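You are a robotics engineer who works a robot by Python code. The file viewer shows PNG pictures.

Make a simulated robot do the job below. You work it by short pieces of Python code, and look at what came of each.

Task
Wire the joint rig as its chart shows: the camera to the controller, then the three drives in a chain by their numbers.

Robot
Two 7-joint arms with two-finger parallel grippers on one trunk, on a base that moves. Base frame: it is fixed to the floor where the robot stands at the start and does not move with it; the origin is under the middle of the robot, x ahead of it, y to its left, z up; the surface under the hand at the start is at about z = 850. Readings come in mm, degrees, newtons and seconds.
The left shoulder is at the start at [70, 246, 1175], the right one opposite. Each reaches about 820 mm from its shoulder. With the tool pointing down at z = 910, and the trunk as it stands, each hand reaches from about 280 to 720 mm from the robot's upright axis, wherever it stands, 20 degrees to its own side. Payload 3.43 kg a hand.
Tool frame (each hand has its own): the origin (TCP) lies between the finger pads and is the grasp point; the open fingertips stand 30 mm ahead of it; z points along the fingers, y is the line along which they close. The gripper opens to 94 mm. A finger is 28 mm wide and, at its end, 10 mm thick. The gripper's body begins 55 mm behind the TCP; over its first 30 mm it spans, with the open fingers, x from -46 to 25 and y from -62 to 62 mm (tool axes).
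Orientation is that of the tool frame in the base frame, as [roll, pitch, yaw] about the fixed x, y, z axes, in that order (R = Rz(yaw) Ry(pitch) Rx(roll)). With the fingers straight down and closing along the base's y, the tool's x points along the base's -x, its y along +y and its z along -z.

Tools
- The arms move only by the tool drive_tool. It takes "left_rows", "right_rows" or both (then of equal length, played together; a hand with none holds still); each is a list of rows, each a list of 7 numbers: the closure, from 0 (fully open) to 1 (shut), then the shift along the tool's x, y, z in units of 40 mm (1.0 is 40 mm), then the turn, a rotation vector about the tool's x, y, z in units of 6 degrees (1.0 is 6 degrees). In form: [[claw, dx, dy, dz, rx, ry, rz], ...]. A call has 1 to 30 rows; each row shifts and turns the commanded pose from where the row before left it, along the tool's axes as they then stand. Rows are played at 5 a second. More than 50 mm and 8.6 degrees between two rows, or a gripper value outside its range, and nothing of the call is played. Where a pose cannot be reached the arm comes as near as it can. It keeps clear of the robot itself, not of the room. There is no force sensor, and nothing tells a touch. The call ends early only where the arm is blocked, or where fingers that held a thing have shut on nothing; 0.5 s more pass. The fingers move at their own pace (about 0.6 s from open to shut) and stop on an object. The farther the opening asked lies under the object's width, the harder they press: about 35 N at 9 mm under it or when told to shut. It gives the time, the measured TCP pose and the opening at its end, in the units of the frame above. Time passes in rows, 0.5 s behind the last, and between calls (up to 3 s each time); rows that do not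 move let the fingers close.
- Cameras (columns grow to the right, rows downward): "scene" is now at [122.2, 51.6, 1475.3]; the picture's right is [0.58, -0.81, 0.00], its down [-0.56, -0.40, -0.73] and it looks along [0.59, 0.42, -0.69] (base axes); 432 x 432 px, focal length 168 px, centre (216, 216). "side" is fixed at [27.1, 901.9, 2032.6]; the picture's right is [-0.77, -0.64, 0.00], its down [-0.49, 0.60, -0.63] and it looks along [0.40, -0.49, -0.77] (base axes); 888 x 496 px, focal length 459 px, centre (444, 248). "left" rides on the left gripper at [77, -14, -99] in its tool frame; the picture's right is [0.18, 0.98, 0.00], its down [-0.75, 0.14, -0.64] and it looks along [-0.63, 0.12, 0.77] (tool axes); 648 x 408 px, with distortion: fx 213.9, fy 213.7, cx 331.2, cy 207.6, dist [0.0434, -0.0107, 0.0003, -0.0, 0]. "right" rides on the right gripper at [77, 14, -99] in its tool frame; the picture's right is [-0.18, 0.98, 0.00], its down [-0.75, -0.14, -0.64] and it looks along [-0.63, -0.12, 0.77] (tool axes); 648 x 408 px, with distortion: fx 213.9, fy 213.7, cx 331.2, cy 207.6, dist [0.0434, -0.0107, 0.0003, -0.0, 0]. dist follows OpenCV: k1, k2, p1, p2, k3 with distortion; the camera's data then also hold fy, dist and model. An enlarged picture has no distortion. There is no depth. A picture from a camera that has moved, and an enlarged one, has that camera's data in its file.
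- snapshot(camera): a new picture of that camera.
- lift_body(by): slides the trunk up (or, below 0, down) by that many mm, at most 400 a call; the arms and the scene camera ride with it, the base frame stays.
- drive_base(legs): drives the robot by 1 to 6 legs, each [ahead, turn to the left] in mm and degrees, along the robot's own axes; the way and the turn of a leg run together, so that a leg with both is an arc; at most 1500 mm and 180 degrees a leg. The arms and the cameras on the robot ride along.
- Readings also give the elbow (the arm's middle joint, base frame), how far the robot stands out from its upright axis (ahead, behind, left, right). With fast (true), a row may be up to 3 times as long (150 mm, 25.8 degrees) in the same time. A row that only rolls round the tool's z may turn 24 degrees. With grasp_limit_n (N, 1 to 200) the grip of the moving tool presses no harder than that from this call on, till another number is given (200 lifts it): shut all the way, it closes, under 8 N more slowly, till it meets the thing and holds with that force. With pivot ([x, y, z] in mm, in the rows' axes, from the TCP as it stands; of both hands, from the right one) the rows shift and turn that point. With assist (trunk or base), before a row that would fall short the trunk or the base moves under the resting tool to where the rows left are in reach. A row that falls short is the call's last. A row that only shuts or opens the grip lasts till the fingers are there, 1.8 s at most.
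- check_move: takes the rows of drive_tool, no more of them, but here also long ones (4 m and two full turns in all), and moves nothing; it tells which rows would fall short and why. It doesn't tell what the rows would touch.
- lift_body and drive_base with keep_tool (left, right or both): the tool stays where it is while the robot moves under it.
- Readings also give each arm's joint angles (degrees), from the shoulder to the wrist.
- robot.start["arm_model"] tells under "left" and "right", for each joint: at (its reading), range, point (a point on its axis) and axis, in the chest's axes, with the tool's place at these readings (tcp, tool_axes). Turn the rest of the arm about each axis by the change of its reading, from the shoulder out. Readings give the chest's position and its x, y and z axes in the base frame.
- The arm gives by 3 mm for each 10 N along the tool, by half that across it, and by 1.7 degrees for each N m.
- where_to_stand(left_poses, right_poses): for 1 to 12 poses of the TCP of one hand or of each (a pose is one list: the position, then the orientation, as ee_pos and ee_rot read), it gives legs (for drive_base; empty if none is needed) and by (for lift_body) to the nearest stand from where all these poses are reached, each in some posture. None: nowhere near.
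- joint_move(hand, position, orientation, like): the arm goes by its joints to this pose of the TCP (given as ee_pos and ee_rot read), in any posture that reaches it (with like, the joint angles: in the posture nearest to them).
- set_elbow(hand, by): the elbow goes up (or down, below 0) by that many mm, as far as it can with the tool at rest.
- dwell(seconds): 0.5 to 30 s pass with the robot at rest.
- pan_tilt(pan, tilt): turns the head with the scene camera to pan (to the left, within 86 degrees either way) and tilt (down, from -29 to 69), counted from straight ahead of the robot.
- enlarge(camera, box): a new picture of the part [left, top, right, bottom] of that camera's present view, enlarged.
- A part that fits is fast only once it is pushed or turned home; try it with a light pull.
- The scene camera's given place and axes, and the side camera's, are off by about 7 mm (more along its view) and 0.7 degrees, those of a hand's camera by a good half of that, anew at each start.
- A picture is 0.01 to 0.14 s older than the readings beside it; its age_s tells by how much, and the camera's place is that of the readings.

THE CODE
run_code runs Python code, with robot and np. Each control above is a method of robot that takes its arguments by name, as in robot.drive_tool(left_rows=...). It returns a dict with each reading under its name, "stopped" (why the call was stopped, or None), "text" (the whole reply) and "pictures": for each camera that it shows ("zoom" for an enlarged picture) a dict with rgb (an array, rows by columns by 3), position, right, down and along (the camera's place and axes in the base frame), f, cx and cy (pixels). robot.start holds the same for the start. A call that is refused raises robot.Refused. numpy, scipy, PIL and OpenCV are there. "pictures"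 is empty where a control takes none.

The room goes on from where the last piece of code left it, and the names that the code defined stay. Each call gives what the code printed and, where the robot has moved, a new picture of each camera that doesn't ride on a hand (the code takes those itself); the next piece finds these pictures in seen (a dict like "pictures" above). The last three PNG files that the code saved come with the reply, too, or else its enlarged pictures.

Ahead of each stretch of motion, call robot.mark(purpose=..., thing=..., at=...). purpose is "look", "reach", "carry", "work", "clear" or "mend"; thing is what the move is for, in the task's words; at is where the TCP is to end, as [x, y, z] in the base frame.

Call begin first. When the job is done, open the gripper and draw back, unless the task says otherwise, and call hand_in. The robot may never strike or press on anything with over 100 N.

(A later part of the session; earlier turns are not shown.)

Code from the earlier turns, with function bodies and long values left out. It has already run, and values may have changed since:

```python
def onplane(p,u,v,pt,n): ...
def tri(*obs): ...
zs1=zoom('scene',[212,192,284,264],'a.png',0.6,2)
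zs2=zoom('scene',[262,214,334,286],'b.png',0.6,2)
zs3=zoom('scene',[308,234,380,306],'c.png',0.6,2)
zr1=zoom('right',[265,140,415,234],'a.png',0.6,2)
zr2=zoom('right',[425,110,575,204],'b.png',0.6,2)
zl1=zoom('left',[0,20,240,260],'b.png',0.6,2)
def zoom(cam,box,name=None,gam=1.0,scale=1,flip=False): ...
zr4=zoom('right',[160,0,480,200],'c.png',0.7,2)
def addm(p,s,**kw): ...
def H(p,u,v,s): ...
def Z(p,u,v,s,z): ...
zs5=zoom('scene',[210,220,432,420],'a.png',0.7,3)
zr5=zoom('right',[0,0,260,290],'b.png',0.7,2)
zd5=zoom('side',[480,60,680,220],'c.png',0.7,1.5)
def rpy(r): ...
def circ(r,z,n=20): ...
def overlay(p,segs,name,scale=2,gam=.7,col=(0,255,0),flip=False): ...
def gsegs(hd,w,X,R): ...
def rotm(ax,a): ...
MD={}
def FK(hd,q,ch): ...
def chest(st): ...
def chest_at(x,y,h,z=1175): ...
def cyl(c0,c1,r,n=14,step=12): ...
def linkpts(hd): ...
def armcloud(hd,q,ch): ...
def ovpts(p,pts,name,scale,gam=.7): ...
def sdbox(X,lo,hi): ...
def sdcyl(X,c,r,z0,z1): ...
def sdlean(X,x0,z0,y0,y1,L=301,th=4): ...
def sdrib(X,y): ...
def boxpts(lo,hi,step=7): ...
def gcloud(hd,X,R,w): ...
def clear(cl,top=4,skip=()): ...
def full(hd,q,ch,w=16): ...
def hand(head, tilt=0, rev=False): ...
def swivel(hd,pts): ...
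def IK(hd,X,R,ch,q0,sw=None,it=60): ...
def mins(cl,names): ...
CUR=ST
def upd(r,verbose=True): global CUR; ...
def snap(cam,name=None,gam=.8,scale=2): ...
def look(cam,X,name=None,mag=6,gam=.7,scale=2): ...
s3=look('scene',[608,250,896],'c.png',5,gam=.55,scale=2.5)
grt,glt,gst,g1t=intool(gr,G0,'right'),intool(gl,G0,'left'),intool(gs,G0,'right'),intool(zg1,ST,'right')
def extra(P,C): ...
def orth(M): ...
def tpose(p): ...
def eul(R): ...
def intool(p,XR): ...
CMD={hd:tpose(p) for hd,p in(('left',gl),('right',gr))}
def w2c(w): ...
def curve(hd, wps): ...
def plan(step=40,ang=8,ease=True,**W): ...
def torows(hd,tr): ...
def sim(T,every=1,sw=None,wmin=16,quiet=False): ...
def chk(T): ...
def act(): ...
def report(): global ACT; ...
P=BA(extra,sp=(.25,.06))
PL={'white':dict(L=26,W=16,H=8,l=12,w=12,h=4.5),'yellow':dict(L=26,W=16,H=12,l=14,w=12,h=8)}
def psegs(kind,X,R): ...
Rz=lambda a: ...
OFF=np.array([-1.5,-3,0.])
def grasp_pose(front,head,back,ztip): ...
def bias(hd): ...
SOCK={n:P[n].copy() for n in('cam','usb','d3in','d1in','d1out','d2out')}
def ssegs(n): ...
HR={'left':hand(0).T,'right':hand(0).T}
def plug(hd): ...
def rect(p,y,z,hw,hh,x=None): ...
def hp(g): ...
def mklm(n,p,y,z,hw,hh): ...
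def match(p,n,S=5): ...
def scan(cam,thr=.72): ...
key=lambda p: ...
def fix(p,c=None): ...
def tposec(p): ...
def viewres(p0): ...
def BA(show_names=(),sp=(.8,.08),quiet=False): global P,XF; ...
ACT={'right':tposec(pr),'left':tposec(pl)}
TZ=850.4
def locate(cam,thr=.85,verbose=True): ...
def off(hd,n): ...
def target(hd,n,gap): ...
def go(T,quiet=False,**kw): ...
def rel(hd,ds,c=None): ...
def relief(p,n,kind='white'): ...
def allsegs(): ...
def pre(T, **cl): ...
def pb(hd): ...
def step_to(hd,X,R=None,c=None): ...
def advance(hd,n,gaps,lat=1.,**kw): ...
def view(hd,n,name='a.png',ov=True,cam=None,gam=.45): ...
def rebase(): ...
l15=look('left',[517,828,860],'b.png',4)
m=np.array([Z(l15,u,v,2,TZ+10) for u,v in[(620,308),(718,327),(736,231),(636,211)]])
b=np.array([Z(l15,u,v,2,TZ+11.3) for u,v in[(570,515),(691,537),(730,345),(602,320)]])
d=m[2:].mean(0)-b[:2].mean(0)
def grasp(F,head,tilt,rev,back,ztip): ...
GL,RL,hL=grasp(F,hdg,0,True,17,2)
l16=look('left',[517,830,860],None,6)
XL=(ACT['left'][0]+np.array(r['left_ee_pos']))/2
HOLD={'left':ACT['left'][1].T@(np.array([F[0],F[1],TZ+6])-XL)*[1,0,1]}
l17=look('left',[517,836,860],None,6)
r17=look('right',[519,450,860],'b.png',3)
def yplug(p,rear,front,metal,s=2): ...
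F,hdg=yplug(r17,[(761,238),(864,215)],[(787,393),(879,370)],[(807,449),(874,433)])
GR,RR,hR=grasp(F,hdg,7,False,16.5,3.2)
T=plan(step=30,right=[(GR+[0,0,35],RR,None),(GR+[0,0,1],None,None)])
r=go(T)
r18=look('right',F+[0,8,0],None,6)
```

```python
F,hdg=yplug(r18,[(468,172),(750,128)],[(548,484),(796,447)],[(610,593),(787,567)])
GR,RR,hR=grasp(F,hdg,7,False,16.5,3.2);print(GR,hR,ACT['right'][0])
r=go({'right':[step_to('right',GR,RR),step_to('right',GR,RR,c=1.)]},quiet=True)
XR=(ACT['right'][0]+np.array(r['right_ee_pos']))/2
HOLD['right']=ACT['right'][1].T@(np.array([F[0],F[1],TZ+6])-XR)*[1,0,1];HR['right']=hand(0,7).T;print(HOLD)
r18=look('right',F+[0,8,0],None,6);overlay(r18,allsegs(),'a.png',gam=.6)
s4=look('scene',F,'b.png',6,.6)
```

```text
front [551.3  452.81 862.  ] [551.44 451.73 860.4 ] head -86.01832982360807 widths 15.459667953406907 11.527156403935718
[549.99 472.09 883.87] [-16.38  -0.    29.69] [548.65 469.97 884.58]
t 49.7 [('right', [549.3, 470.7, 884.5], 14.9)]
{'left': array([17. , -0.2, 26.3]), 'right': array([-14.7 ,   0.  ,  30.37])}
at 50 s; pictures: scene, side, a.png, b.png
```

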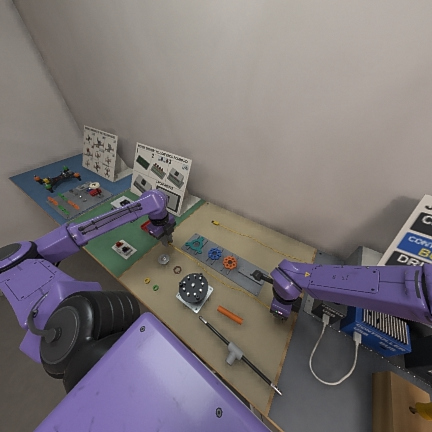

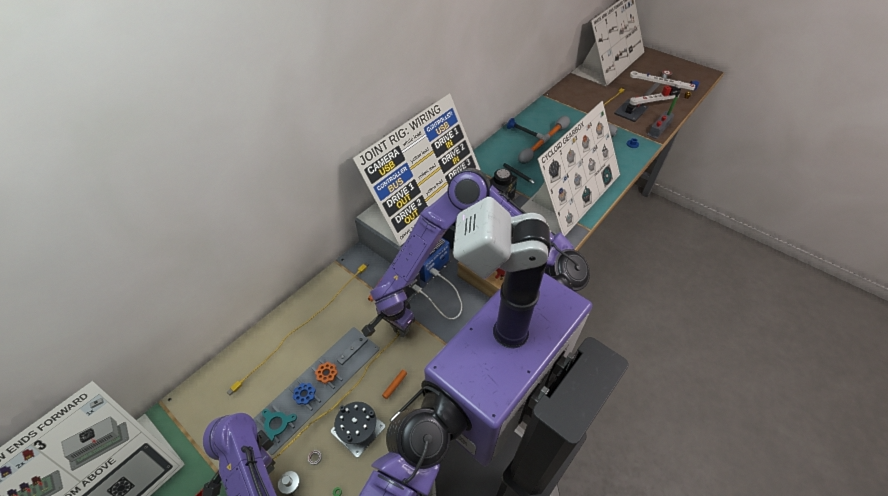

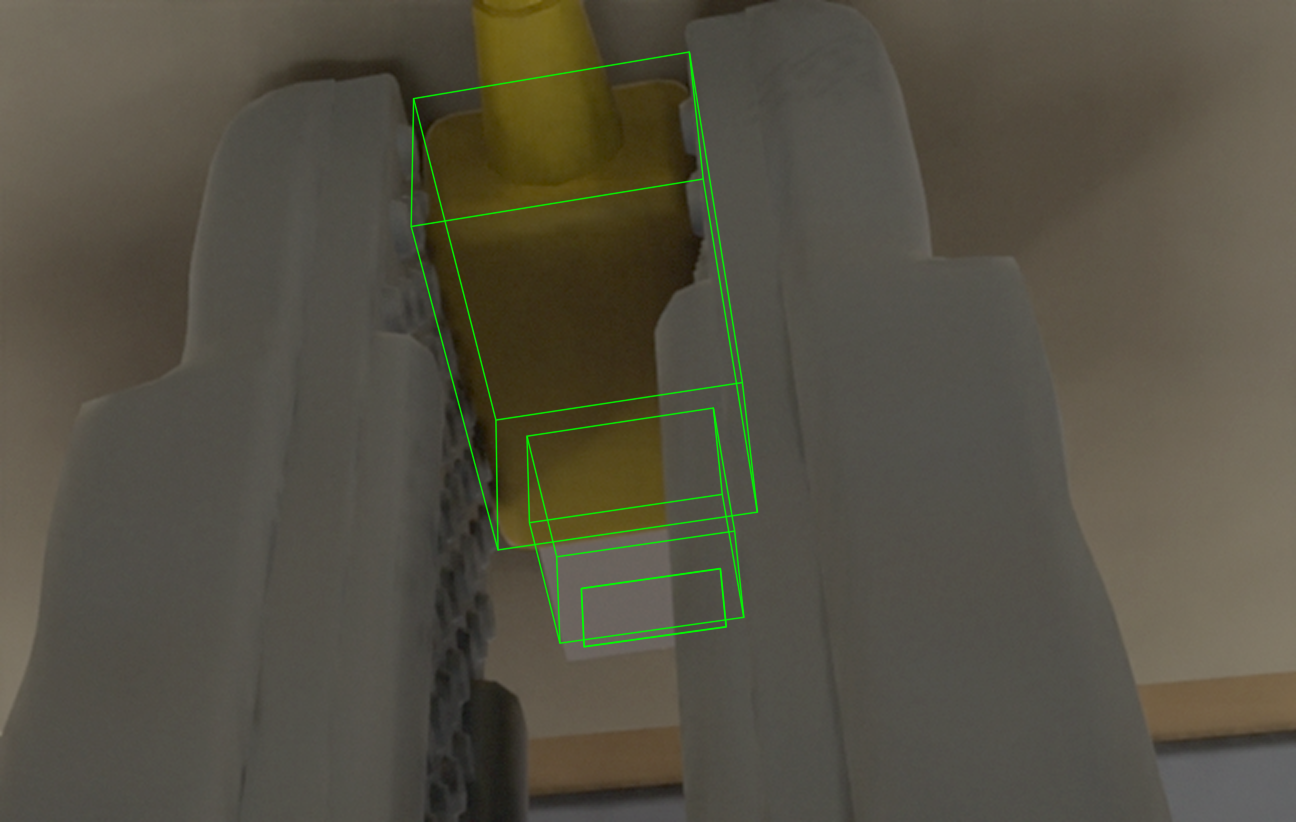

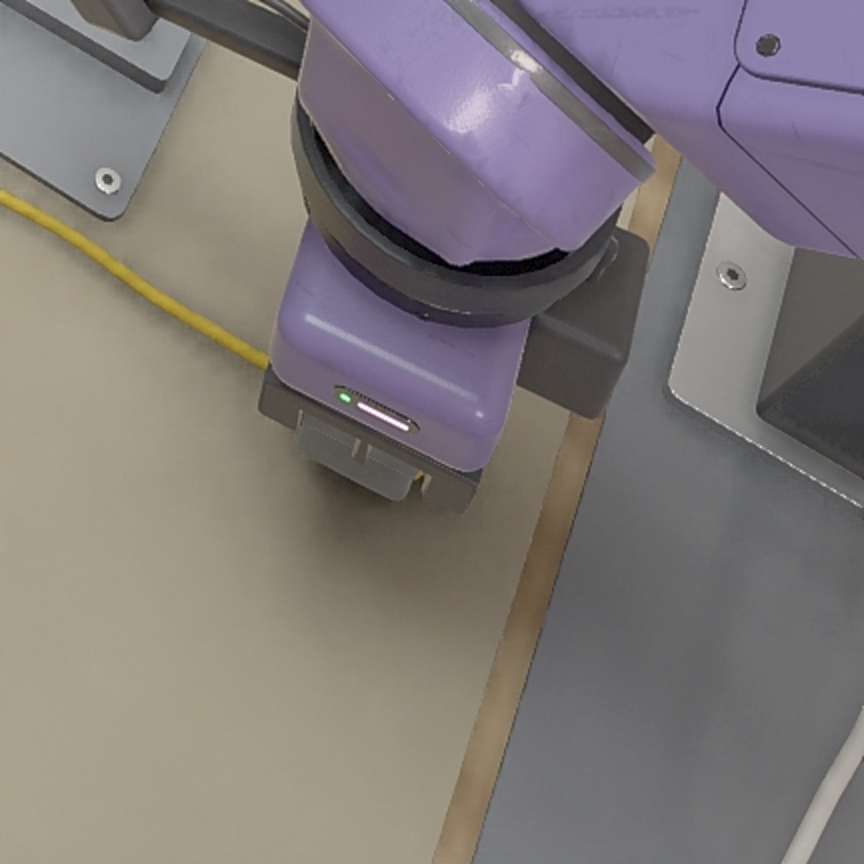

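```python
HOLD['right']=np.array([-16.2,0.2,30.4])
T=plan(step=42,right=[([552,470,945],hand(-86,7),None),([635,370,1130],hand(-82,7),None)],left=[([528,915,975],None,None),([635,765,1130],hand(82,0,True),None)])
sim(T,3)
robot.mark(purpose='carry',thing='yellow lead',at=[635,370,1130])
r=go(T)
```

```text
0 | l [524 935 952] e0 j7 -35 sw 96 [(72.4, 'fing', 'table'), (138.8, 'fing', 'wheel')] | r [551 470 907] e0 j7 -30 sw 37 [(25.2, 'fing', 'table'), (70.6, 'body', 'camera')] | arms 301
 3 | l [ 557  869 1024] e0 j7 -20 sw 94 [(119.0, 'fing', 'wheel'), (144.0, 'fing', 'table')] | r [ 574  445 1008] e0 j7 -46 sw 37 [(60.7, 'fing', 'camera'), (120.0, 'body', 'camera')] | arms 260
 6 | l [ 610  799 1096] e0 j7 -13 sw 88 [(173.3, 'fing', 'wheel'), (215.5, 'fing', 'table')] | r [ 615  394 1090] e0 j7 -66 sw 38 [(95.9, 'fing', 'camera'), (133.5, 'fing', 'shelf')] | arms 240
 8 | l [ 635  765 1130] e0 j7 -12 sw 85 [(212.1, 'fing', 'wheel'), (214.0, 'body', 'wall')] | r [ 635  370 1130] e0 j7 -76 sw 38 [(125.1, 'fing', 'chart'), (131.9, 'fing', 'camera')] | arms 230
stopped: None t 52.3 base [161.4, 484.8, -1.4] chest [160.3, 481.7, 1174.8]
  left [638.2, 764.4, 1129.1] [-179.9, 0.3, 82.0] w 14.7 q [122.8, 62.4, 74.5, 104.8, -28.8, -123.7, -11.7] sw 85
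  right [636.0, 372.8, 1133.0] [180.0, 7.2, 98.1] w 14.9 q [145.3, 17.3, 46.9, 96.2, 109.1, 92.7, -76.4] sw 38
  act left [ 638.65  764.36 1128.86] err [ 3.65 -0.64 -1.14] rot err [-0.19  0.01  0.27] [(211.2, 'body', 'wall'), (213.1, 'fing', 'wheel')]
  act right [ 635.74  372.74 1132.07] err [0.74 2.74 2.07] rot err [-0.13 -0.1   0.11] [(126.1, 'fing', 'chart'), (133.5, 'fing', 'camera')]
at 52 s; pictures: scene, side
```

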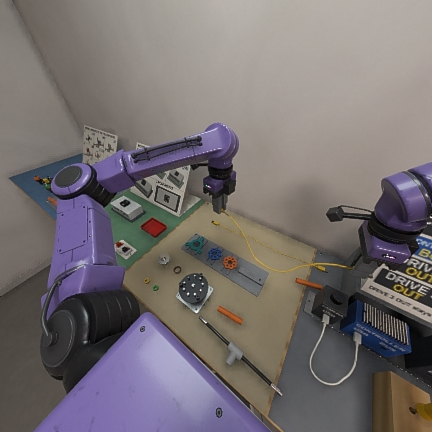

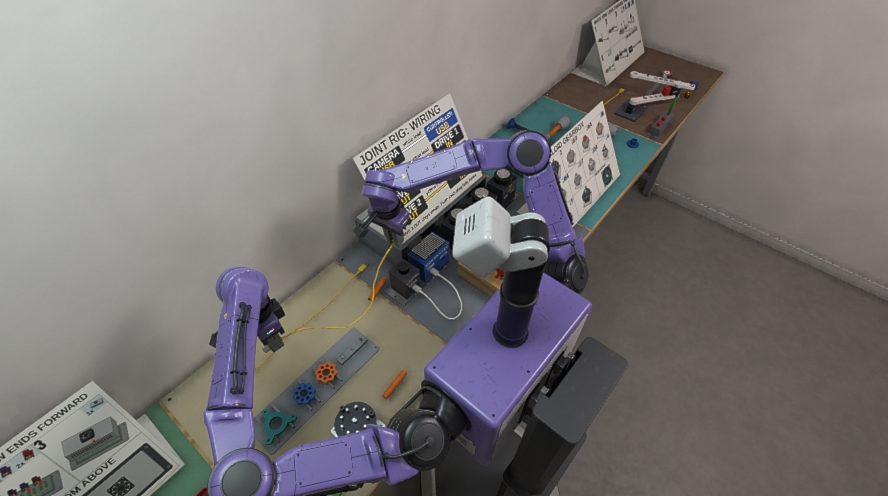

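```python
TRUNK=np.vstack([boxpts([-36,-162,-200],[132,162,68],25),cyl([70,-312,0],[70,312,0],72,16,20)])
def basesim(legs):
    x,y,zc=CUR['chest position'];h=CUR['robot x, y, heading'][2];best={}
    for a,t in legs:
        n=int(max(abs(a)/25,abs(t)/3))+1
        for i in range(n):
            h+=t/n/2;x+=a/n*np.cos(np.radians(h));y+=a/n*np.sin(np.radians(h));h+=t/n/2
            ch=chest_at(x,y,h,zc);C={'trunk':TRUNK@ch[1].T+ch[0]}
            for hd in MD: C[hd]=np.vstack(list(full(hd,CUR[hd+'_joint angles'],ch).values()))
            for d,k,e in clear(C,6): best[(k,e)]=min(d,best.get((k,e),1e9))
            for ly in(-245,1035,-1520): best[('base',ly)]=min(round(np.hypot(x-388,max(0,abs(y-ly)-22))-280),best.get(('base',ly),1e9))
    print('end',round(x),round(y),round(h,1),sorted([(d,k) for k,d in best.items()],key=lambda a:a[0])[:6]);return min(best.values())
legs=[[0,77.4],[-296,0],[0,-76]]
assert basesim(legs)>25
robot.mark(purpose='carry',thing='yellow lead',at=[560,490,1130])
def drive(legs):
    r=upd(robot.drive_base(legs=legs));global ACT;ACT=act()
    for hd in MD: CMD[hd]=((ACT[hd][0]+np.array(r[hd+'_ee_pos']))/2,orth(ACT[hd][1]+rpy(r[hd+'_ee_rot'])))
    print([l for l in r['text'].split('\n') if l.split(':')[0] not in r]);return r
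r=drive(legs)
```

```text
end 89 194 -0.0 [(27.9, ('trunk', 'rsd')), (67.7, ('right', 'ysd')), (68.9, ('right', 'rsd')), (83.3, ('trunk', 'block')), (84.3, ('trunk', 'sample')), (91.8, ('trunk', 'ysd'))]
stopped: None t 61.1 base [86.4, 190.1, 2.1] chest [82.0, 193.3, 1175.2]
  left [543.5, 500.6, 1130.4] [-179.9, 0.1, 85.2] w 14.7 q [123.2, 62.4, 74.2, 104.8, -28.6, -123.8, -11.7] sw 85
  right [565.4, 111.6, 1131.6] [-180.0, 7.2, 101.4] w 14.9 q [145.3, 17.3, 47.0, 96.2, 109.0, 92.8, -76.3] sw 38
[]
at 61 s; pictures: scene, side
```

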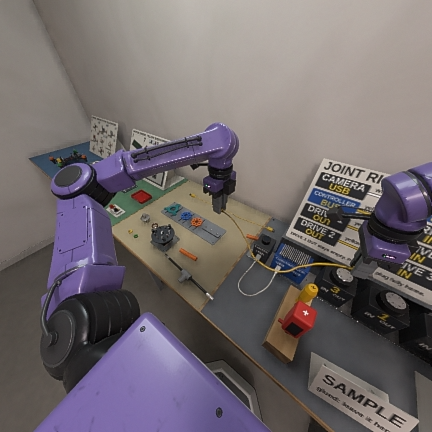

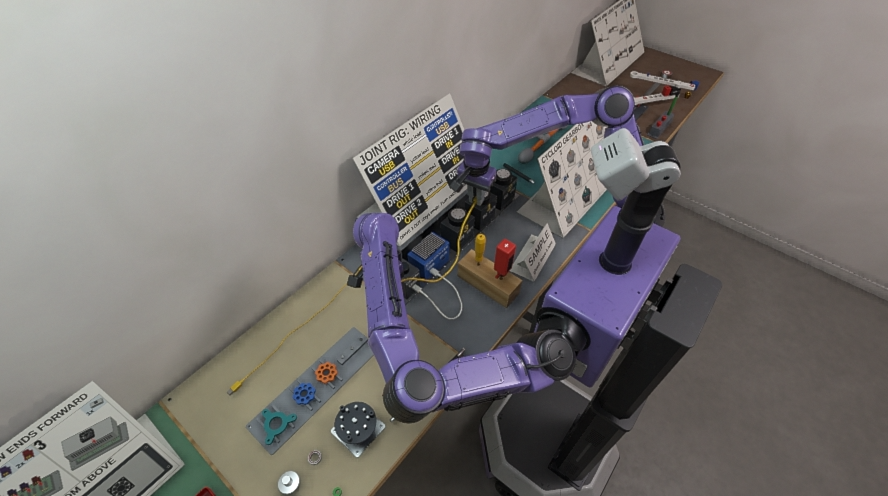

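```python
TL=tri(H(zs5,1030,332,3),H(zd5,470,459,1.5),H(zr5,355,678,2));print('poster',TL)
print('block',Z(zl1,535,600,2,920),Z(zr4,958,536,2,920),Z(zl1,604,530,2,850.4),Z(s3,611,973,2.5,850.4),Z(s3,837,946,2.5,920),P['ytop'])
OFF[:]=[-.5,-4,0]
X,R=target('left','bus',13+5)
T=plan(step=38,left=[([560,330,1090],hand(70,0,True),None),([568,240,1015],hand(35,0,True),None),([572,212,958],hand(5,0,True),None),(X,R,None)],
 right=[([565,-40,1110],hand(-75,7),None),([570,-80,1095],hand(-65,7),None),([568,-65,1075],hand(-50,7),None),([560,20,1005],hand(0,7),None)])
sim(T,2);chk(T)
```

```text
poster (array([ 523.39, -153.84, 1113.97]), [0.51, 0.94, 1.18])
block [550.36 205.64 920.  ] [550.56 136.08 920.  ] [550.16 205.49 850.4 ] [550.07 205.43 850.4 ] [549.59 205.54 920.  ] [ 498.75  167.86 1046.17]
 0 | l [ 545  480 1127] e0 j7 -11 sw 83 [(177.9, 'fing', 'camera'), (230.8, 'fing', 'ctrl')] | r [ 564   90 1130] e0 j7 -78 sw 39 [(85.1, 'fing', 'ysd'), (121.4, 'fing', 'rsd')] | arms 225
 2 | l [ 552  408 1115] e0 j7 -10 sw 79 [(137.0, 'fing', 'camera'), (171.5, 'fing', 'ctrl')] | r [ 565   22 1121] e0 j7 -83 sw 43 [(120.9, 'fing', 'd1'), (123.3, 'fing', 'd3')] | arms 221
 4 | l [ 559  339 1094] e0 j7 -14 sw 77 [(106.1, 'fing', 'camera'), (119.2, 'fing', 'ctrl')] | r [ 565  -35 1111] e0 j7 -89 sw 46 [(98.2, 'fing', 'poster'), (103.3, 'body', 'poster')] | arms 206
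 6 | l [ 564  284 1061] e0 j7 -24 sw 78 [(78.3, 'fing', 'ctrl'), (89.4, 'fing', 'camera')] | r [ 567  -64 1104] e0 j7 -95 sw 48 [(70.4, 'fing', 'poster'), (73.1, 'body', 'poster')] | arms 184
 8 | l [ 567  250 1029] e0 j7 -37 sw 81 [(47.7, 'fing', 'ctrl'), (64.8, 'body', 'ysd')] | r [ 570  -78 1098] e0 j7 -101 sw 50 [(57.8, 'body', 'poster'), (58.3, 'fing', 'poster')] | arms 172
10 | l [569 230 999] e0 j7 -51 sw 85 [(25.9, 'fing', 'ctrl'), (33.9, 'body', 'ysd')] | r [ 570  -79 1091] e0 j7 -105 sw 50 [(50.7, 'body', 'poster'), (57.8, 'fing', 'poster')] | arms 156
12 | l [571 217 973] e0 j7 -66 sw 88 [(19.1, 'fing', 'ctrl'), (19.6, 'body', 'ysd')] | r [ 569  -72 1083] e0 j7 -108 sw 51 [(48.8, 'body', 'poster'), (63.6, 'fing', 'poster')] | arms 143
14 | l [572 209 947] e0 j7 -75 sw 91 [(6.4, 'fing', 'block'), (16.3, 'body', 'ysd')] | r [ 567  -53 1064] e0 j7 -117 sw 51 [(55.1, 'body', 'poster'), (62.0, 'fing', 'd1')] | arms 136
16 | l [573 206 935] e0 j7 -77 sw 91 [(6.5, 'fing', 'block'), (15.2, 'body', 'ysd')] | r [ 564  -27 1042] e0 j7 -125 sw 51 [(45.6, 'fing', 'd1'), (79.6, 'body', 'poster')] | arms 135
18 | l [573 205 926] e0 j7 -78 sw 92 [(6.5, 'fing', 'block'), (14.8, 'body', 'ysd')] | r [ 562    0 1021] e0 j7 -134 sw 51 [(40.5, 'fing', 'd1'), (53.5, 'fing', 'd3')] | arms 113
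20 | l [573 205 921] e0 j7 -79 sw 92 [(6.6, 'fing', 'block'), (14.7, 'body', 'ysd')] | r [ 560   20 1005] e0 j7 -141 sw 51 [(36.5, 'fing', 'd1'), (37.1, 'fing', 'd3')] | arms 95
every row is in reach
at 61 s; pictures: scene, side
```

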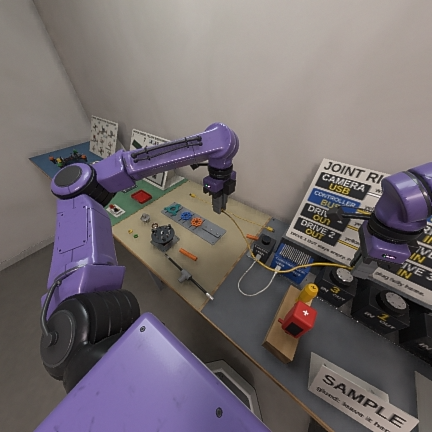

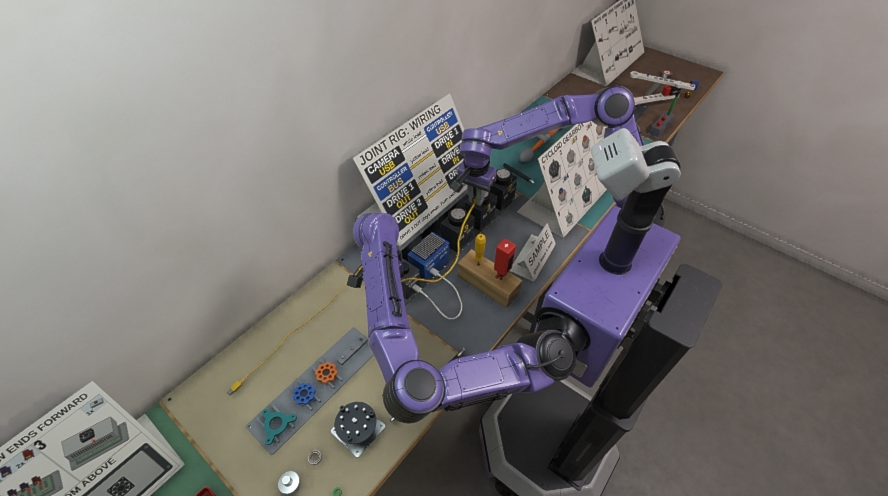

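```python
T=plan(step=36,left=[([560,330,1090],hand(70,0,True),None),([569,240,1015],hand(38,0,True),None),([573,210,956],hand(8,0,True),None)],
 right=[([565,-40,1110],hand(-75,7),None),([570,-80,1095],hand(-65,7),None),([568,-65,1075],hand(-50,7),None)])
robot.mark(purpose='carry',thing='yellow lead, controller BUS',at=list(map(float,X)))
r=go(T)
s5=look('scene',[540,130,920],'a.png',3.5,.6,2.5);d5=look('side',[550,170,920],'b.png',5,.6,1.5);a=snap('left','c.png')
```

```text
stopped: None t 64.6 base [86.4, 190.1, 2.1] chest [83.4, 192.1, 1177.6]
  left [573.9, 209.7, 956.4] [-179.7, -0.2, 8.0] w 14.7 q [88.8, 17.7, 86.7, 88.9, -58.3, -104.6, -69.8] sw 88
  right [569.5, -65.1, 1073.3] [-180.0, 6.8, 129.9] w 14.9 q [152.0, 44.1, 29.5, 111.7, 94.1, 84.1, -111.4] sw 52
  act left [573.65 209.96 957.39] err [ 0.65 -0.04  1.39] rot err [ 0.19 -0.17  0.04] [(11.8, 'fing', 'block'), (16.8, 'body', 'ysd')]
  act right [ 567.55  -64.92 1074.65] err [-0.45  0.08 -0.35] rot err [ 0.06  0.15 -0.18] [(48.0, 'body', 'poster'), (69.6, 'fing', 'poster')]
at 65 s; pictures: scene, side, a.png, b.png, c.png
```

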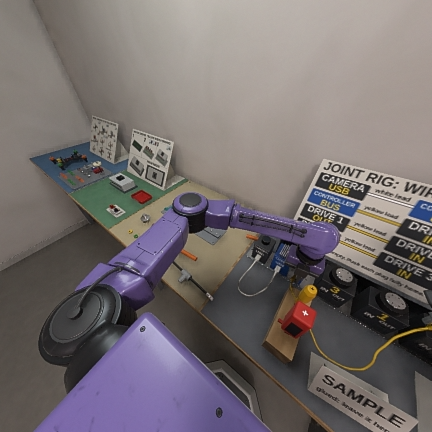

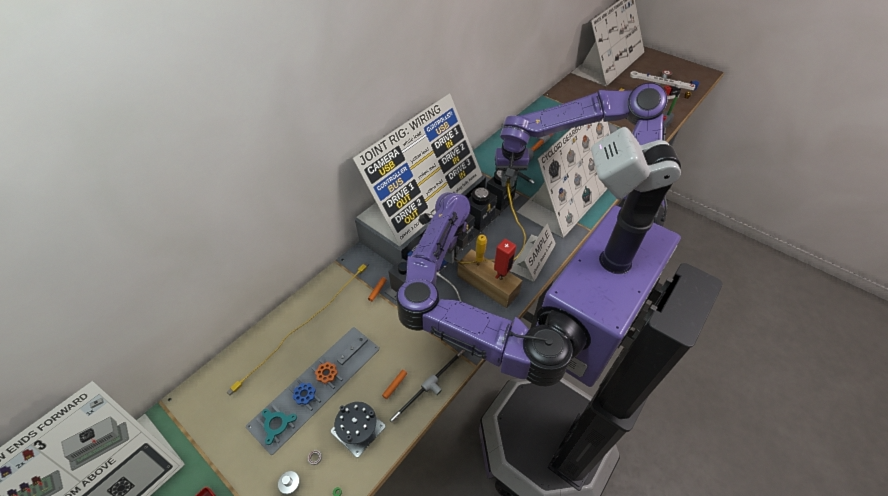

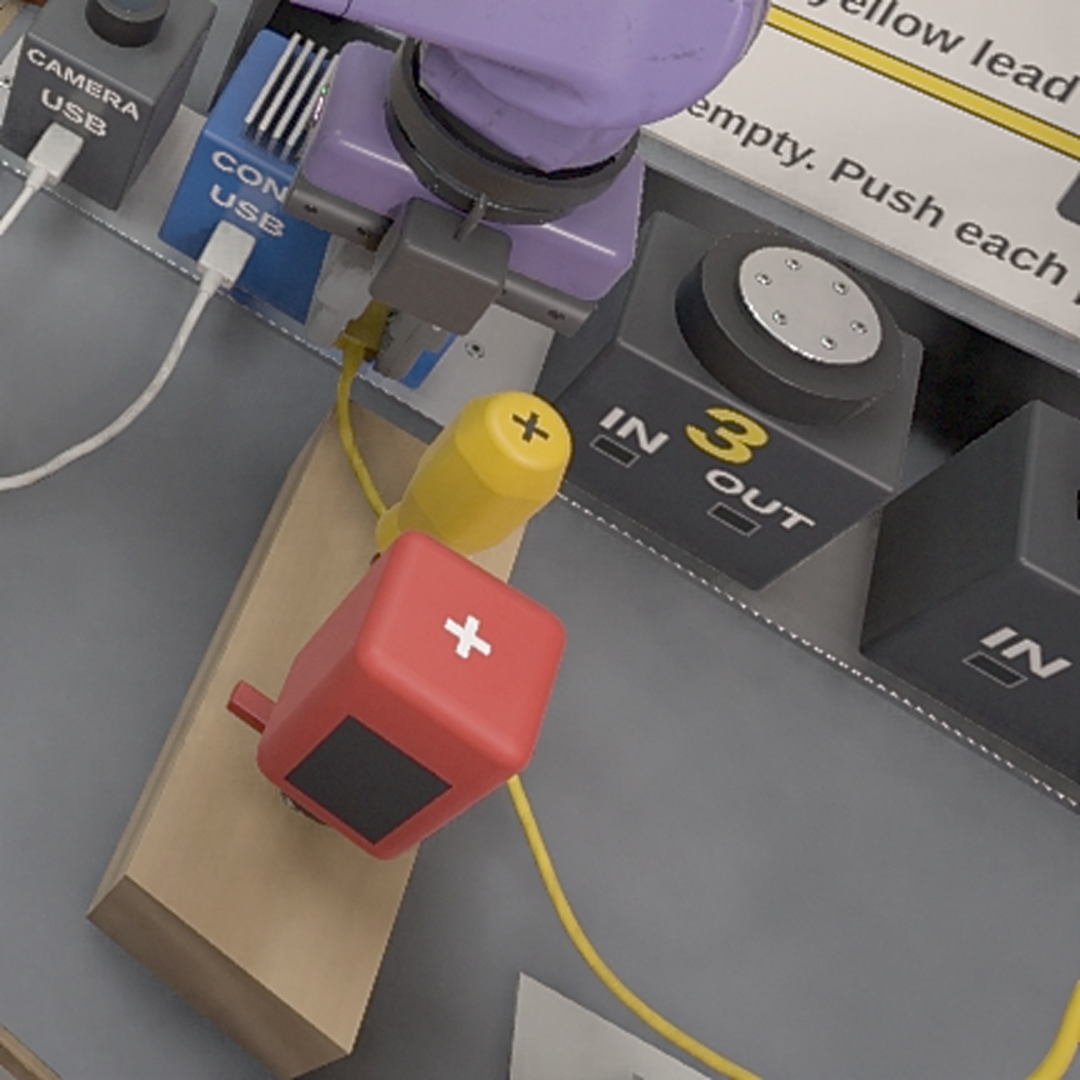

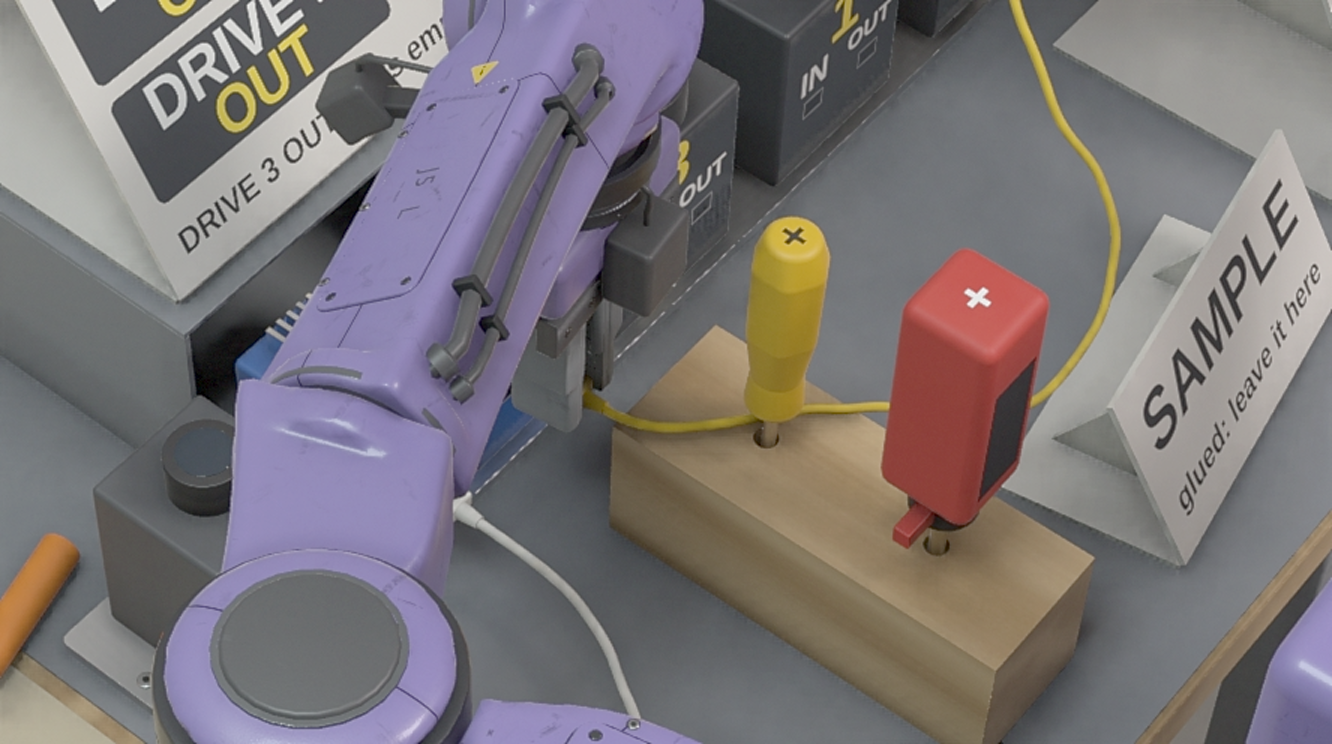

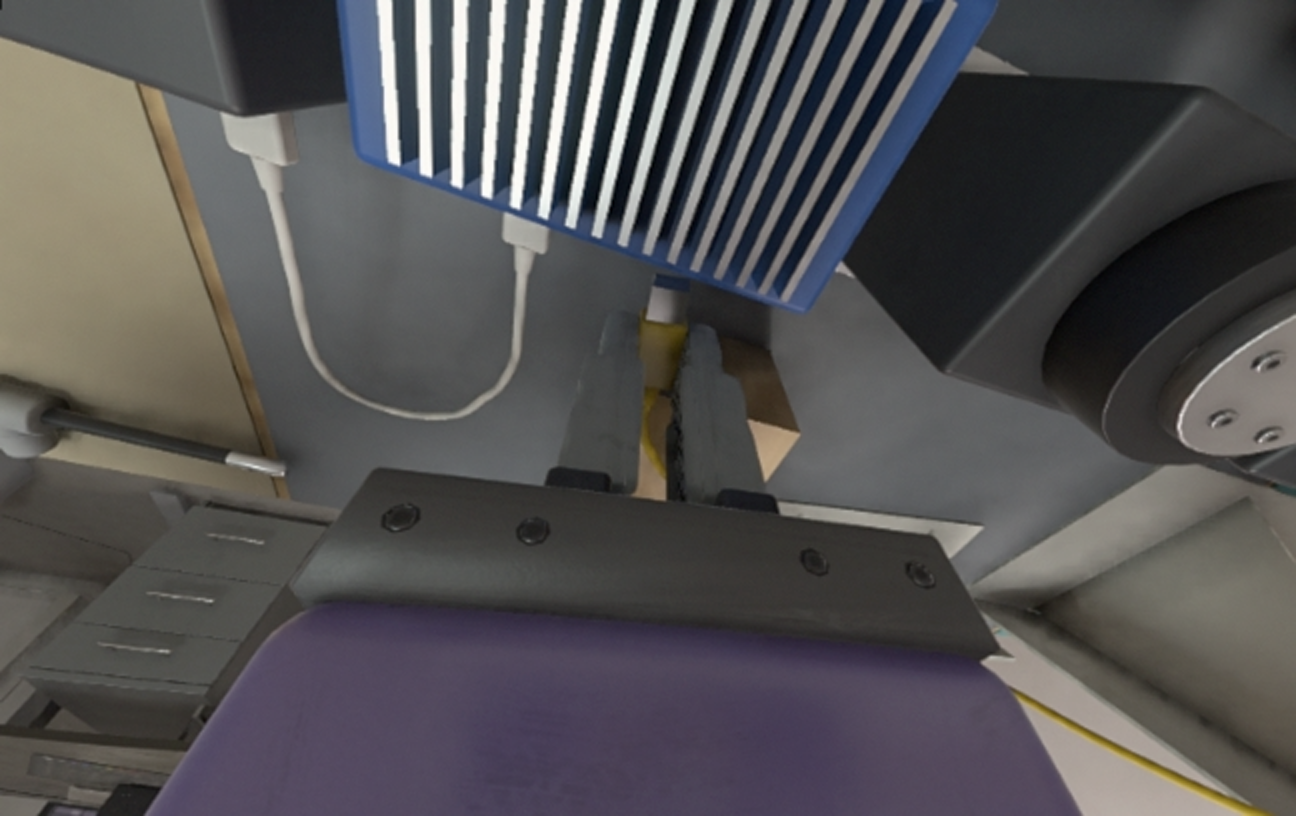

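```python
ps=scan('scene',.85)
l20=zoom('left',[180,65,420,185],'a.png',.9,2.3)
l21=zoom('left',[540,160,648,228],'b.png',.7,2)
s6=look('scene',[590,225,930],'c.png',6,.55,2.5)
```

```text
scene ['d3in 0.87 -0.2 -0.2', 'd1in 0.90 -0.3 -0.3', 'd1out 0.91 -0.3 -0.3', 'd2in 0.90 -0.5 -0.4', 'd3out 0.88 -0.3 -0.2', 'Ld3in 0.98 -0.2 0.2', 'Ld3out 0.98 -0.2 0.2', 'Ld1in 0.99 -0.2 0.2', 'Ld1out 0.98 -0.2 0.1', 'Lcam 0.97 -0.2 0.6', 'Lusb 0.97 -0.2 0.4', 'N3 0.97 -0.2 0.1', 'N1 0.98 -0.2 0.1', 'Ca 0.96 -0.2 0.5', 'Cb 0.96 -0.2 0.5', 'Ka 0.96 -0.2 0.4']
at 65 s; pictures: a.png, b.png, c.png
```

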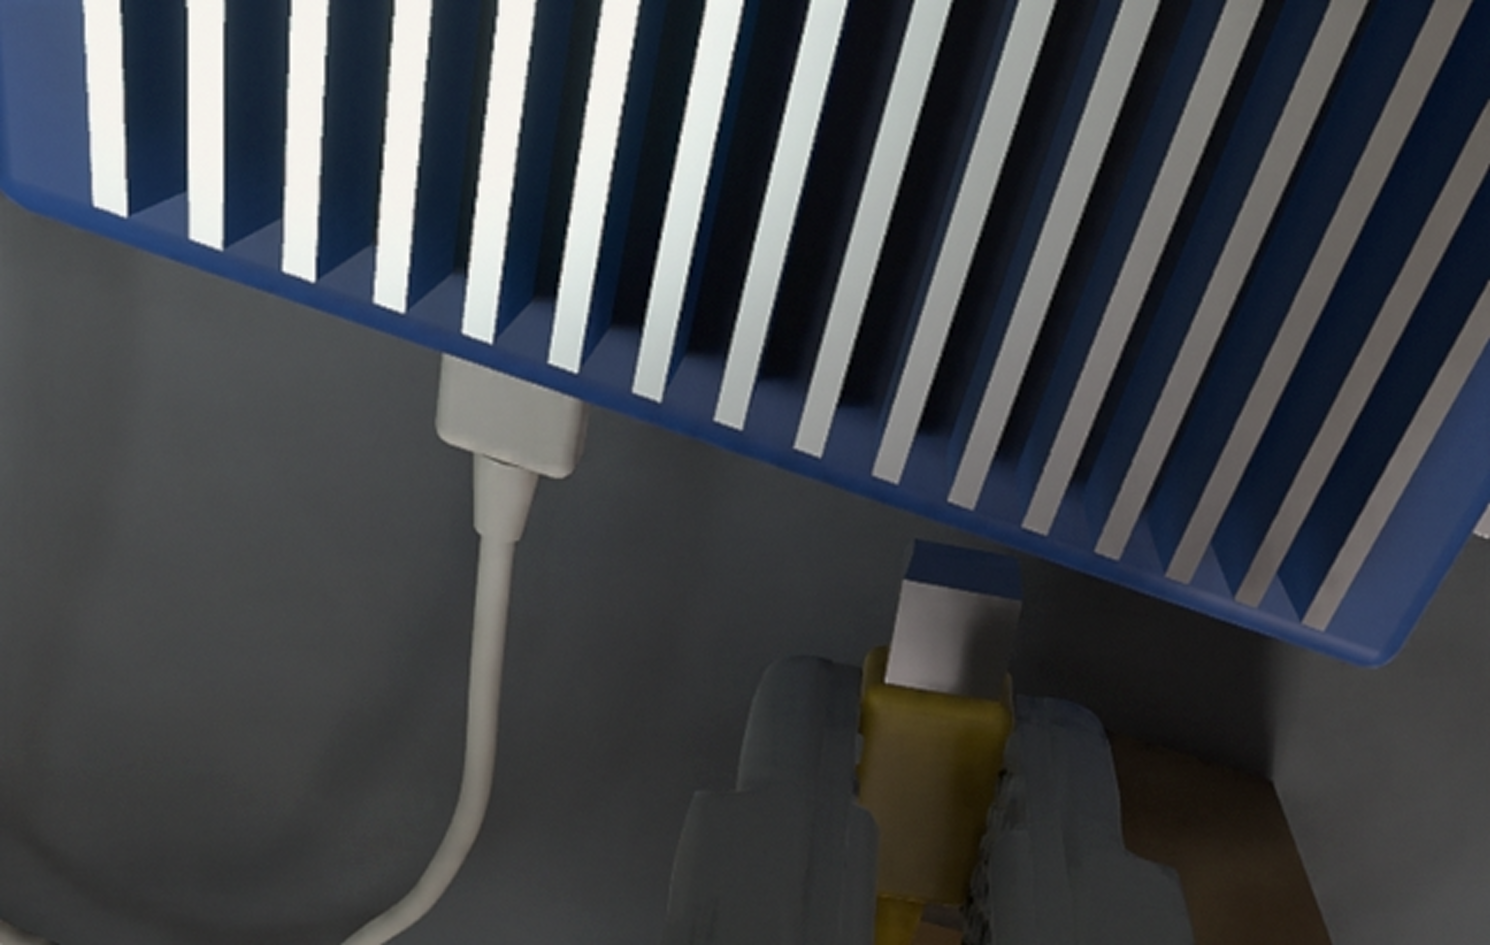

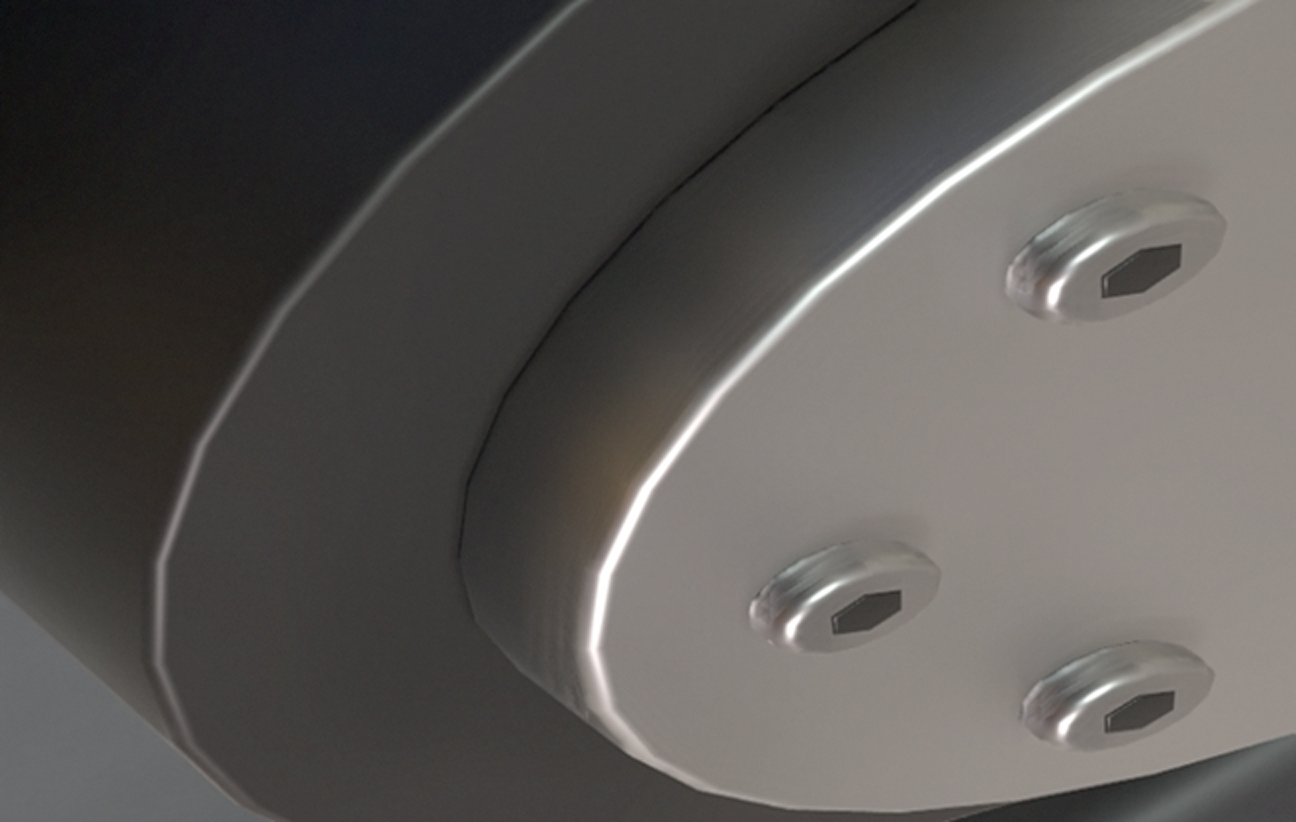

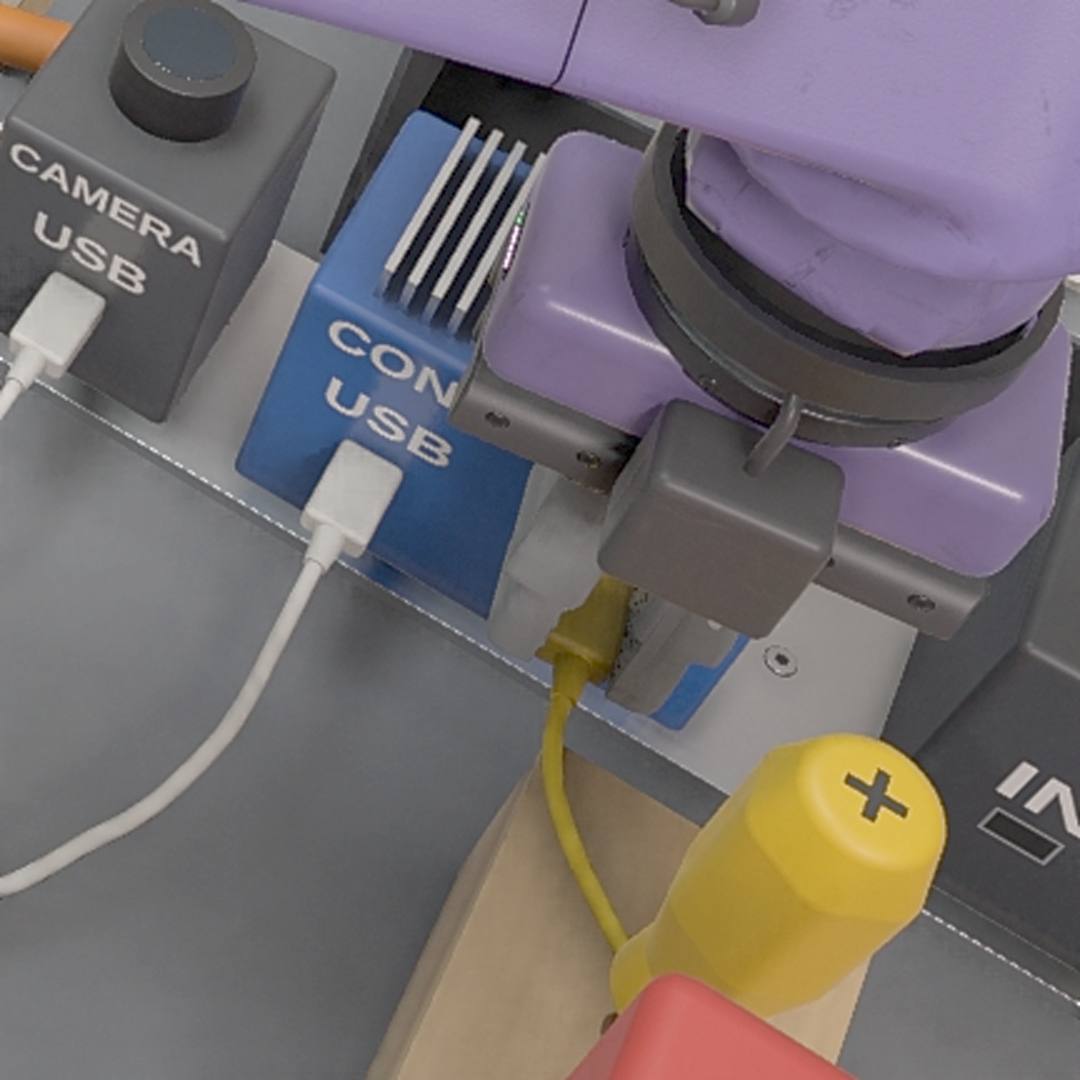

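```python
addm(l20,2.3,f1=(111,211),f4=(389,307),f8=(728,425),f12=(1035,531),f16=(1314,627),blk=(1272,779))
addm(s3,2.5,f1=(514,331),f4=(614,383),f8=(753,456),f12=(899,535),f16=(1050,618),blk2=(837,946))
addm(zs1,2,f1=(337,307),f16=(560,411));addm(zr2,2,f1=(671,496),f4=(557,513));addm(s6,2.5,f1=(388,271),f4=(460,311))
addm(l21,2,c3L=(1141,271),c3FL=(867,612),c3FR=(1139,712))
addm(zr1,2,c3FR=(912,558),c3FL=(995,547),c3L=(1039,595),c3BL=(1002,651),c3BR=(922,662),c3R=(877,617),c1FR=(257,649),c1FL=(331,638),c1L=(386,683),c1BL=(366,735),c1BR=(294,744),c1R=(239,703))
addm(zs2,2,c3FR=(303,203),c3FL=(256,183),c3L=(247,149),c3BL=(283,135),c3BR=(329,154),c3R=(338,188),c1FR=(722,387),c1R=(757,370))
addm(zs3,2,c2FR=(669,366),c2FL=(604,338),c2L=(576,290),c2BL=(611,271),c2BR=(675,297),c2R=(706,345))
addm(s5,2.5,c3FR=(829,342),c3FL=(780,317),c3L=(763,279),c3BL=(793,264),c3BR=(841,287),c3R=(859,327));addm(s6,2.5,scr2=(781,660),camtop=(189,45))
BA(list(SOCK)+['f1','f4','f8','f12','f16','c3L','c3FL','c3FR','tscr'])
ACT['left']=tposec(l20);print(ACT['left'][0],tpose(l20)[0])
l22=look('left',plug('left')[0]-[8,0,0],None,5);overlay(l22,allsegs(),'a.png',gam=.5);overlay(s6,allsegs(),'b.png',2.5,.5)
TT=lambda hd,X:ACT[hd][1].T@(X-ACT[hd][0])
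Xl,Rl=ACT['left']
print('relief on y=0 plane (side)',TT('left',onplane(*H(d5,607,411,1.5),Xl,Rl[:,1])),tri(H(d5,607,411,1.5),H(s6,565,697,2.5)),TT('left',tri(H(d5,607,411,1.5),H(s6,565,697,2.5))[0]))
for u,v in[(498,419),(589,458),(921,602),(450,428),(948,640)]: print(TT('left',onplane(*H(s6,u,v,2.5),Xl-Rl[:,0]*25,Rl[:,0])))
for u,v in[(600,565),(762,637)]: print(TT('left',onplane(*H(s6,u,v,2.5),Xl-Rl[:,0]*46,Rl[:,0])))
for u,v in[(40,695),(1400,538)]: print('rail edge',onplane(*H(grt,u,v,2.2),[25,0,0],[1,0,0]))
```

```text
cost 176.3 dof 407 view rms [0.41 0.53 0.55 0.04 0.04 0.03] 2
scene [-3.42  0.52 -0.47 -0.03 -0.17  0.1 ] [0.78 1.13 1.13 0.08 0.07 0.05]
side [ 1.02  3.39 -3.18  0.64 -0.15 -0.03] [1.76 1.89 1.51 0.07 0.07 0.05]
left [ 1.68 -1.15 -3.08 -0.06  0.17 -0.26] [0.13 0.77 1.   0.08 0.05 0.04]
right [-2.75  0.68 -1.57 -0.33 -0.59 -0.12] [0.13 0.77 1.01 0.08 0.05 0.04]
cam [608.3  347.13 894.65] [0.37 0.3  1.28]
usb [608.33 265.03 894.68] [0.37 0.33 1.28]
tscr [882.39 394.47 850.35] [0.81 0.46 1.5 ]
d3in [608.33 110.93 894.65] [0.37 0.42 1.28]
d3out [608.33  68.88 894.65] [0.37 0.45 1.28]
d1in [608.37 -14.22 894.66] [0.37 0.53 1.28]
d1out [608.39 -56.29 894.65] [0.37 0.58 1.28]
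d2in [ 608.46 -139.47  894.63] [0.37 0.68 1.29]
d2out [ 608.5  -181.5   894.64] [0.37 0.74 1.29]
bus [608.46 204.85 894.63] [0.37 0.39 1.29]
f1 [615.7  279.99 957.54] [0.37 0.34 1.29]
f4 [615.71 262.02 957.51] [0.37 0.34 1.29]
f8 [615.72 238.05 957.87] [0.4  0.35 1.34]
f12 [615.7  214.1  957.99] [0.4  0.38 1.35]
f16 [615.53 190.01 957.55] [0.39 0.4  1.32]
c3L [643.32 105.03 984.96] [0.41 0.45 1.28]
c3FL [630.31  97.51 984.98] [0.41 0.45 1.28]
c3FR [630.23  82.43 984.94] [0.42 0.46 1.28]
[572.9  209.84 957.6 ] [573.65 209.96 957.39]
relief on y=0 plane (side) [-20.93  -0.    28.3 ] (array([552.77, 207.27, 930.8 ]), [1.18, 1.18]) [-20.38  -0.22  26.74]
[-25.   -39.34 -66.21]
[-25.   -21.73 -66.3 ]
[-25.    39.12 -66.09]
[-25.   -46.28 -56.89]
[-25.    46.77 -58.38]
[-46.   -14.98 -64.45]
[-46.    14.41 -64.51]
rail edge [ 25.   -45.89 -55.88]
rail edge [ 25.    46.68 -55.96]
at 65 s; pictures: a.png, b.png
```

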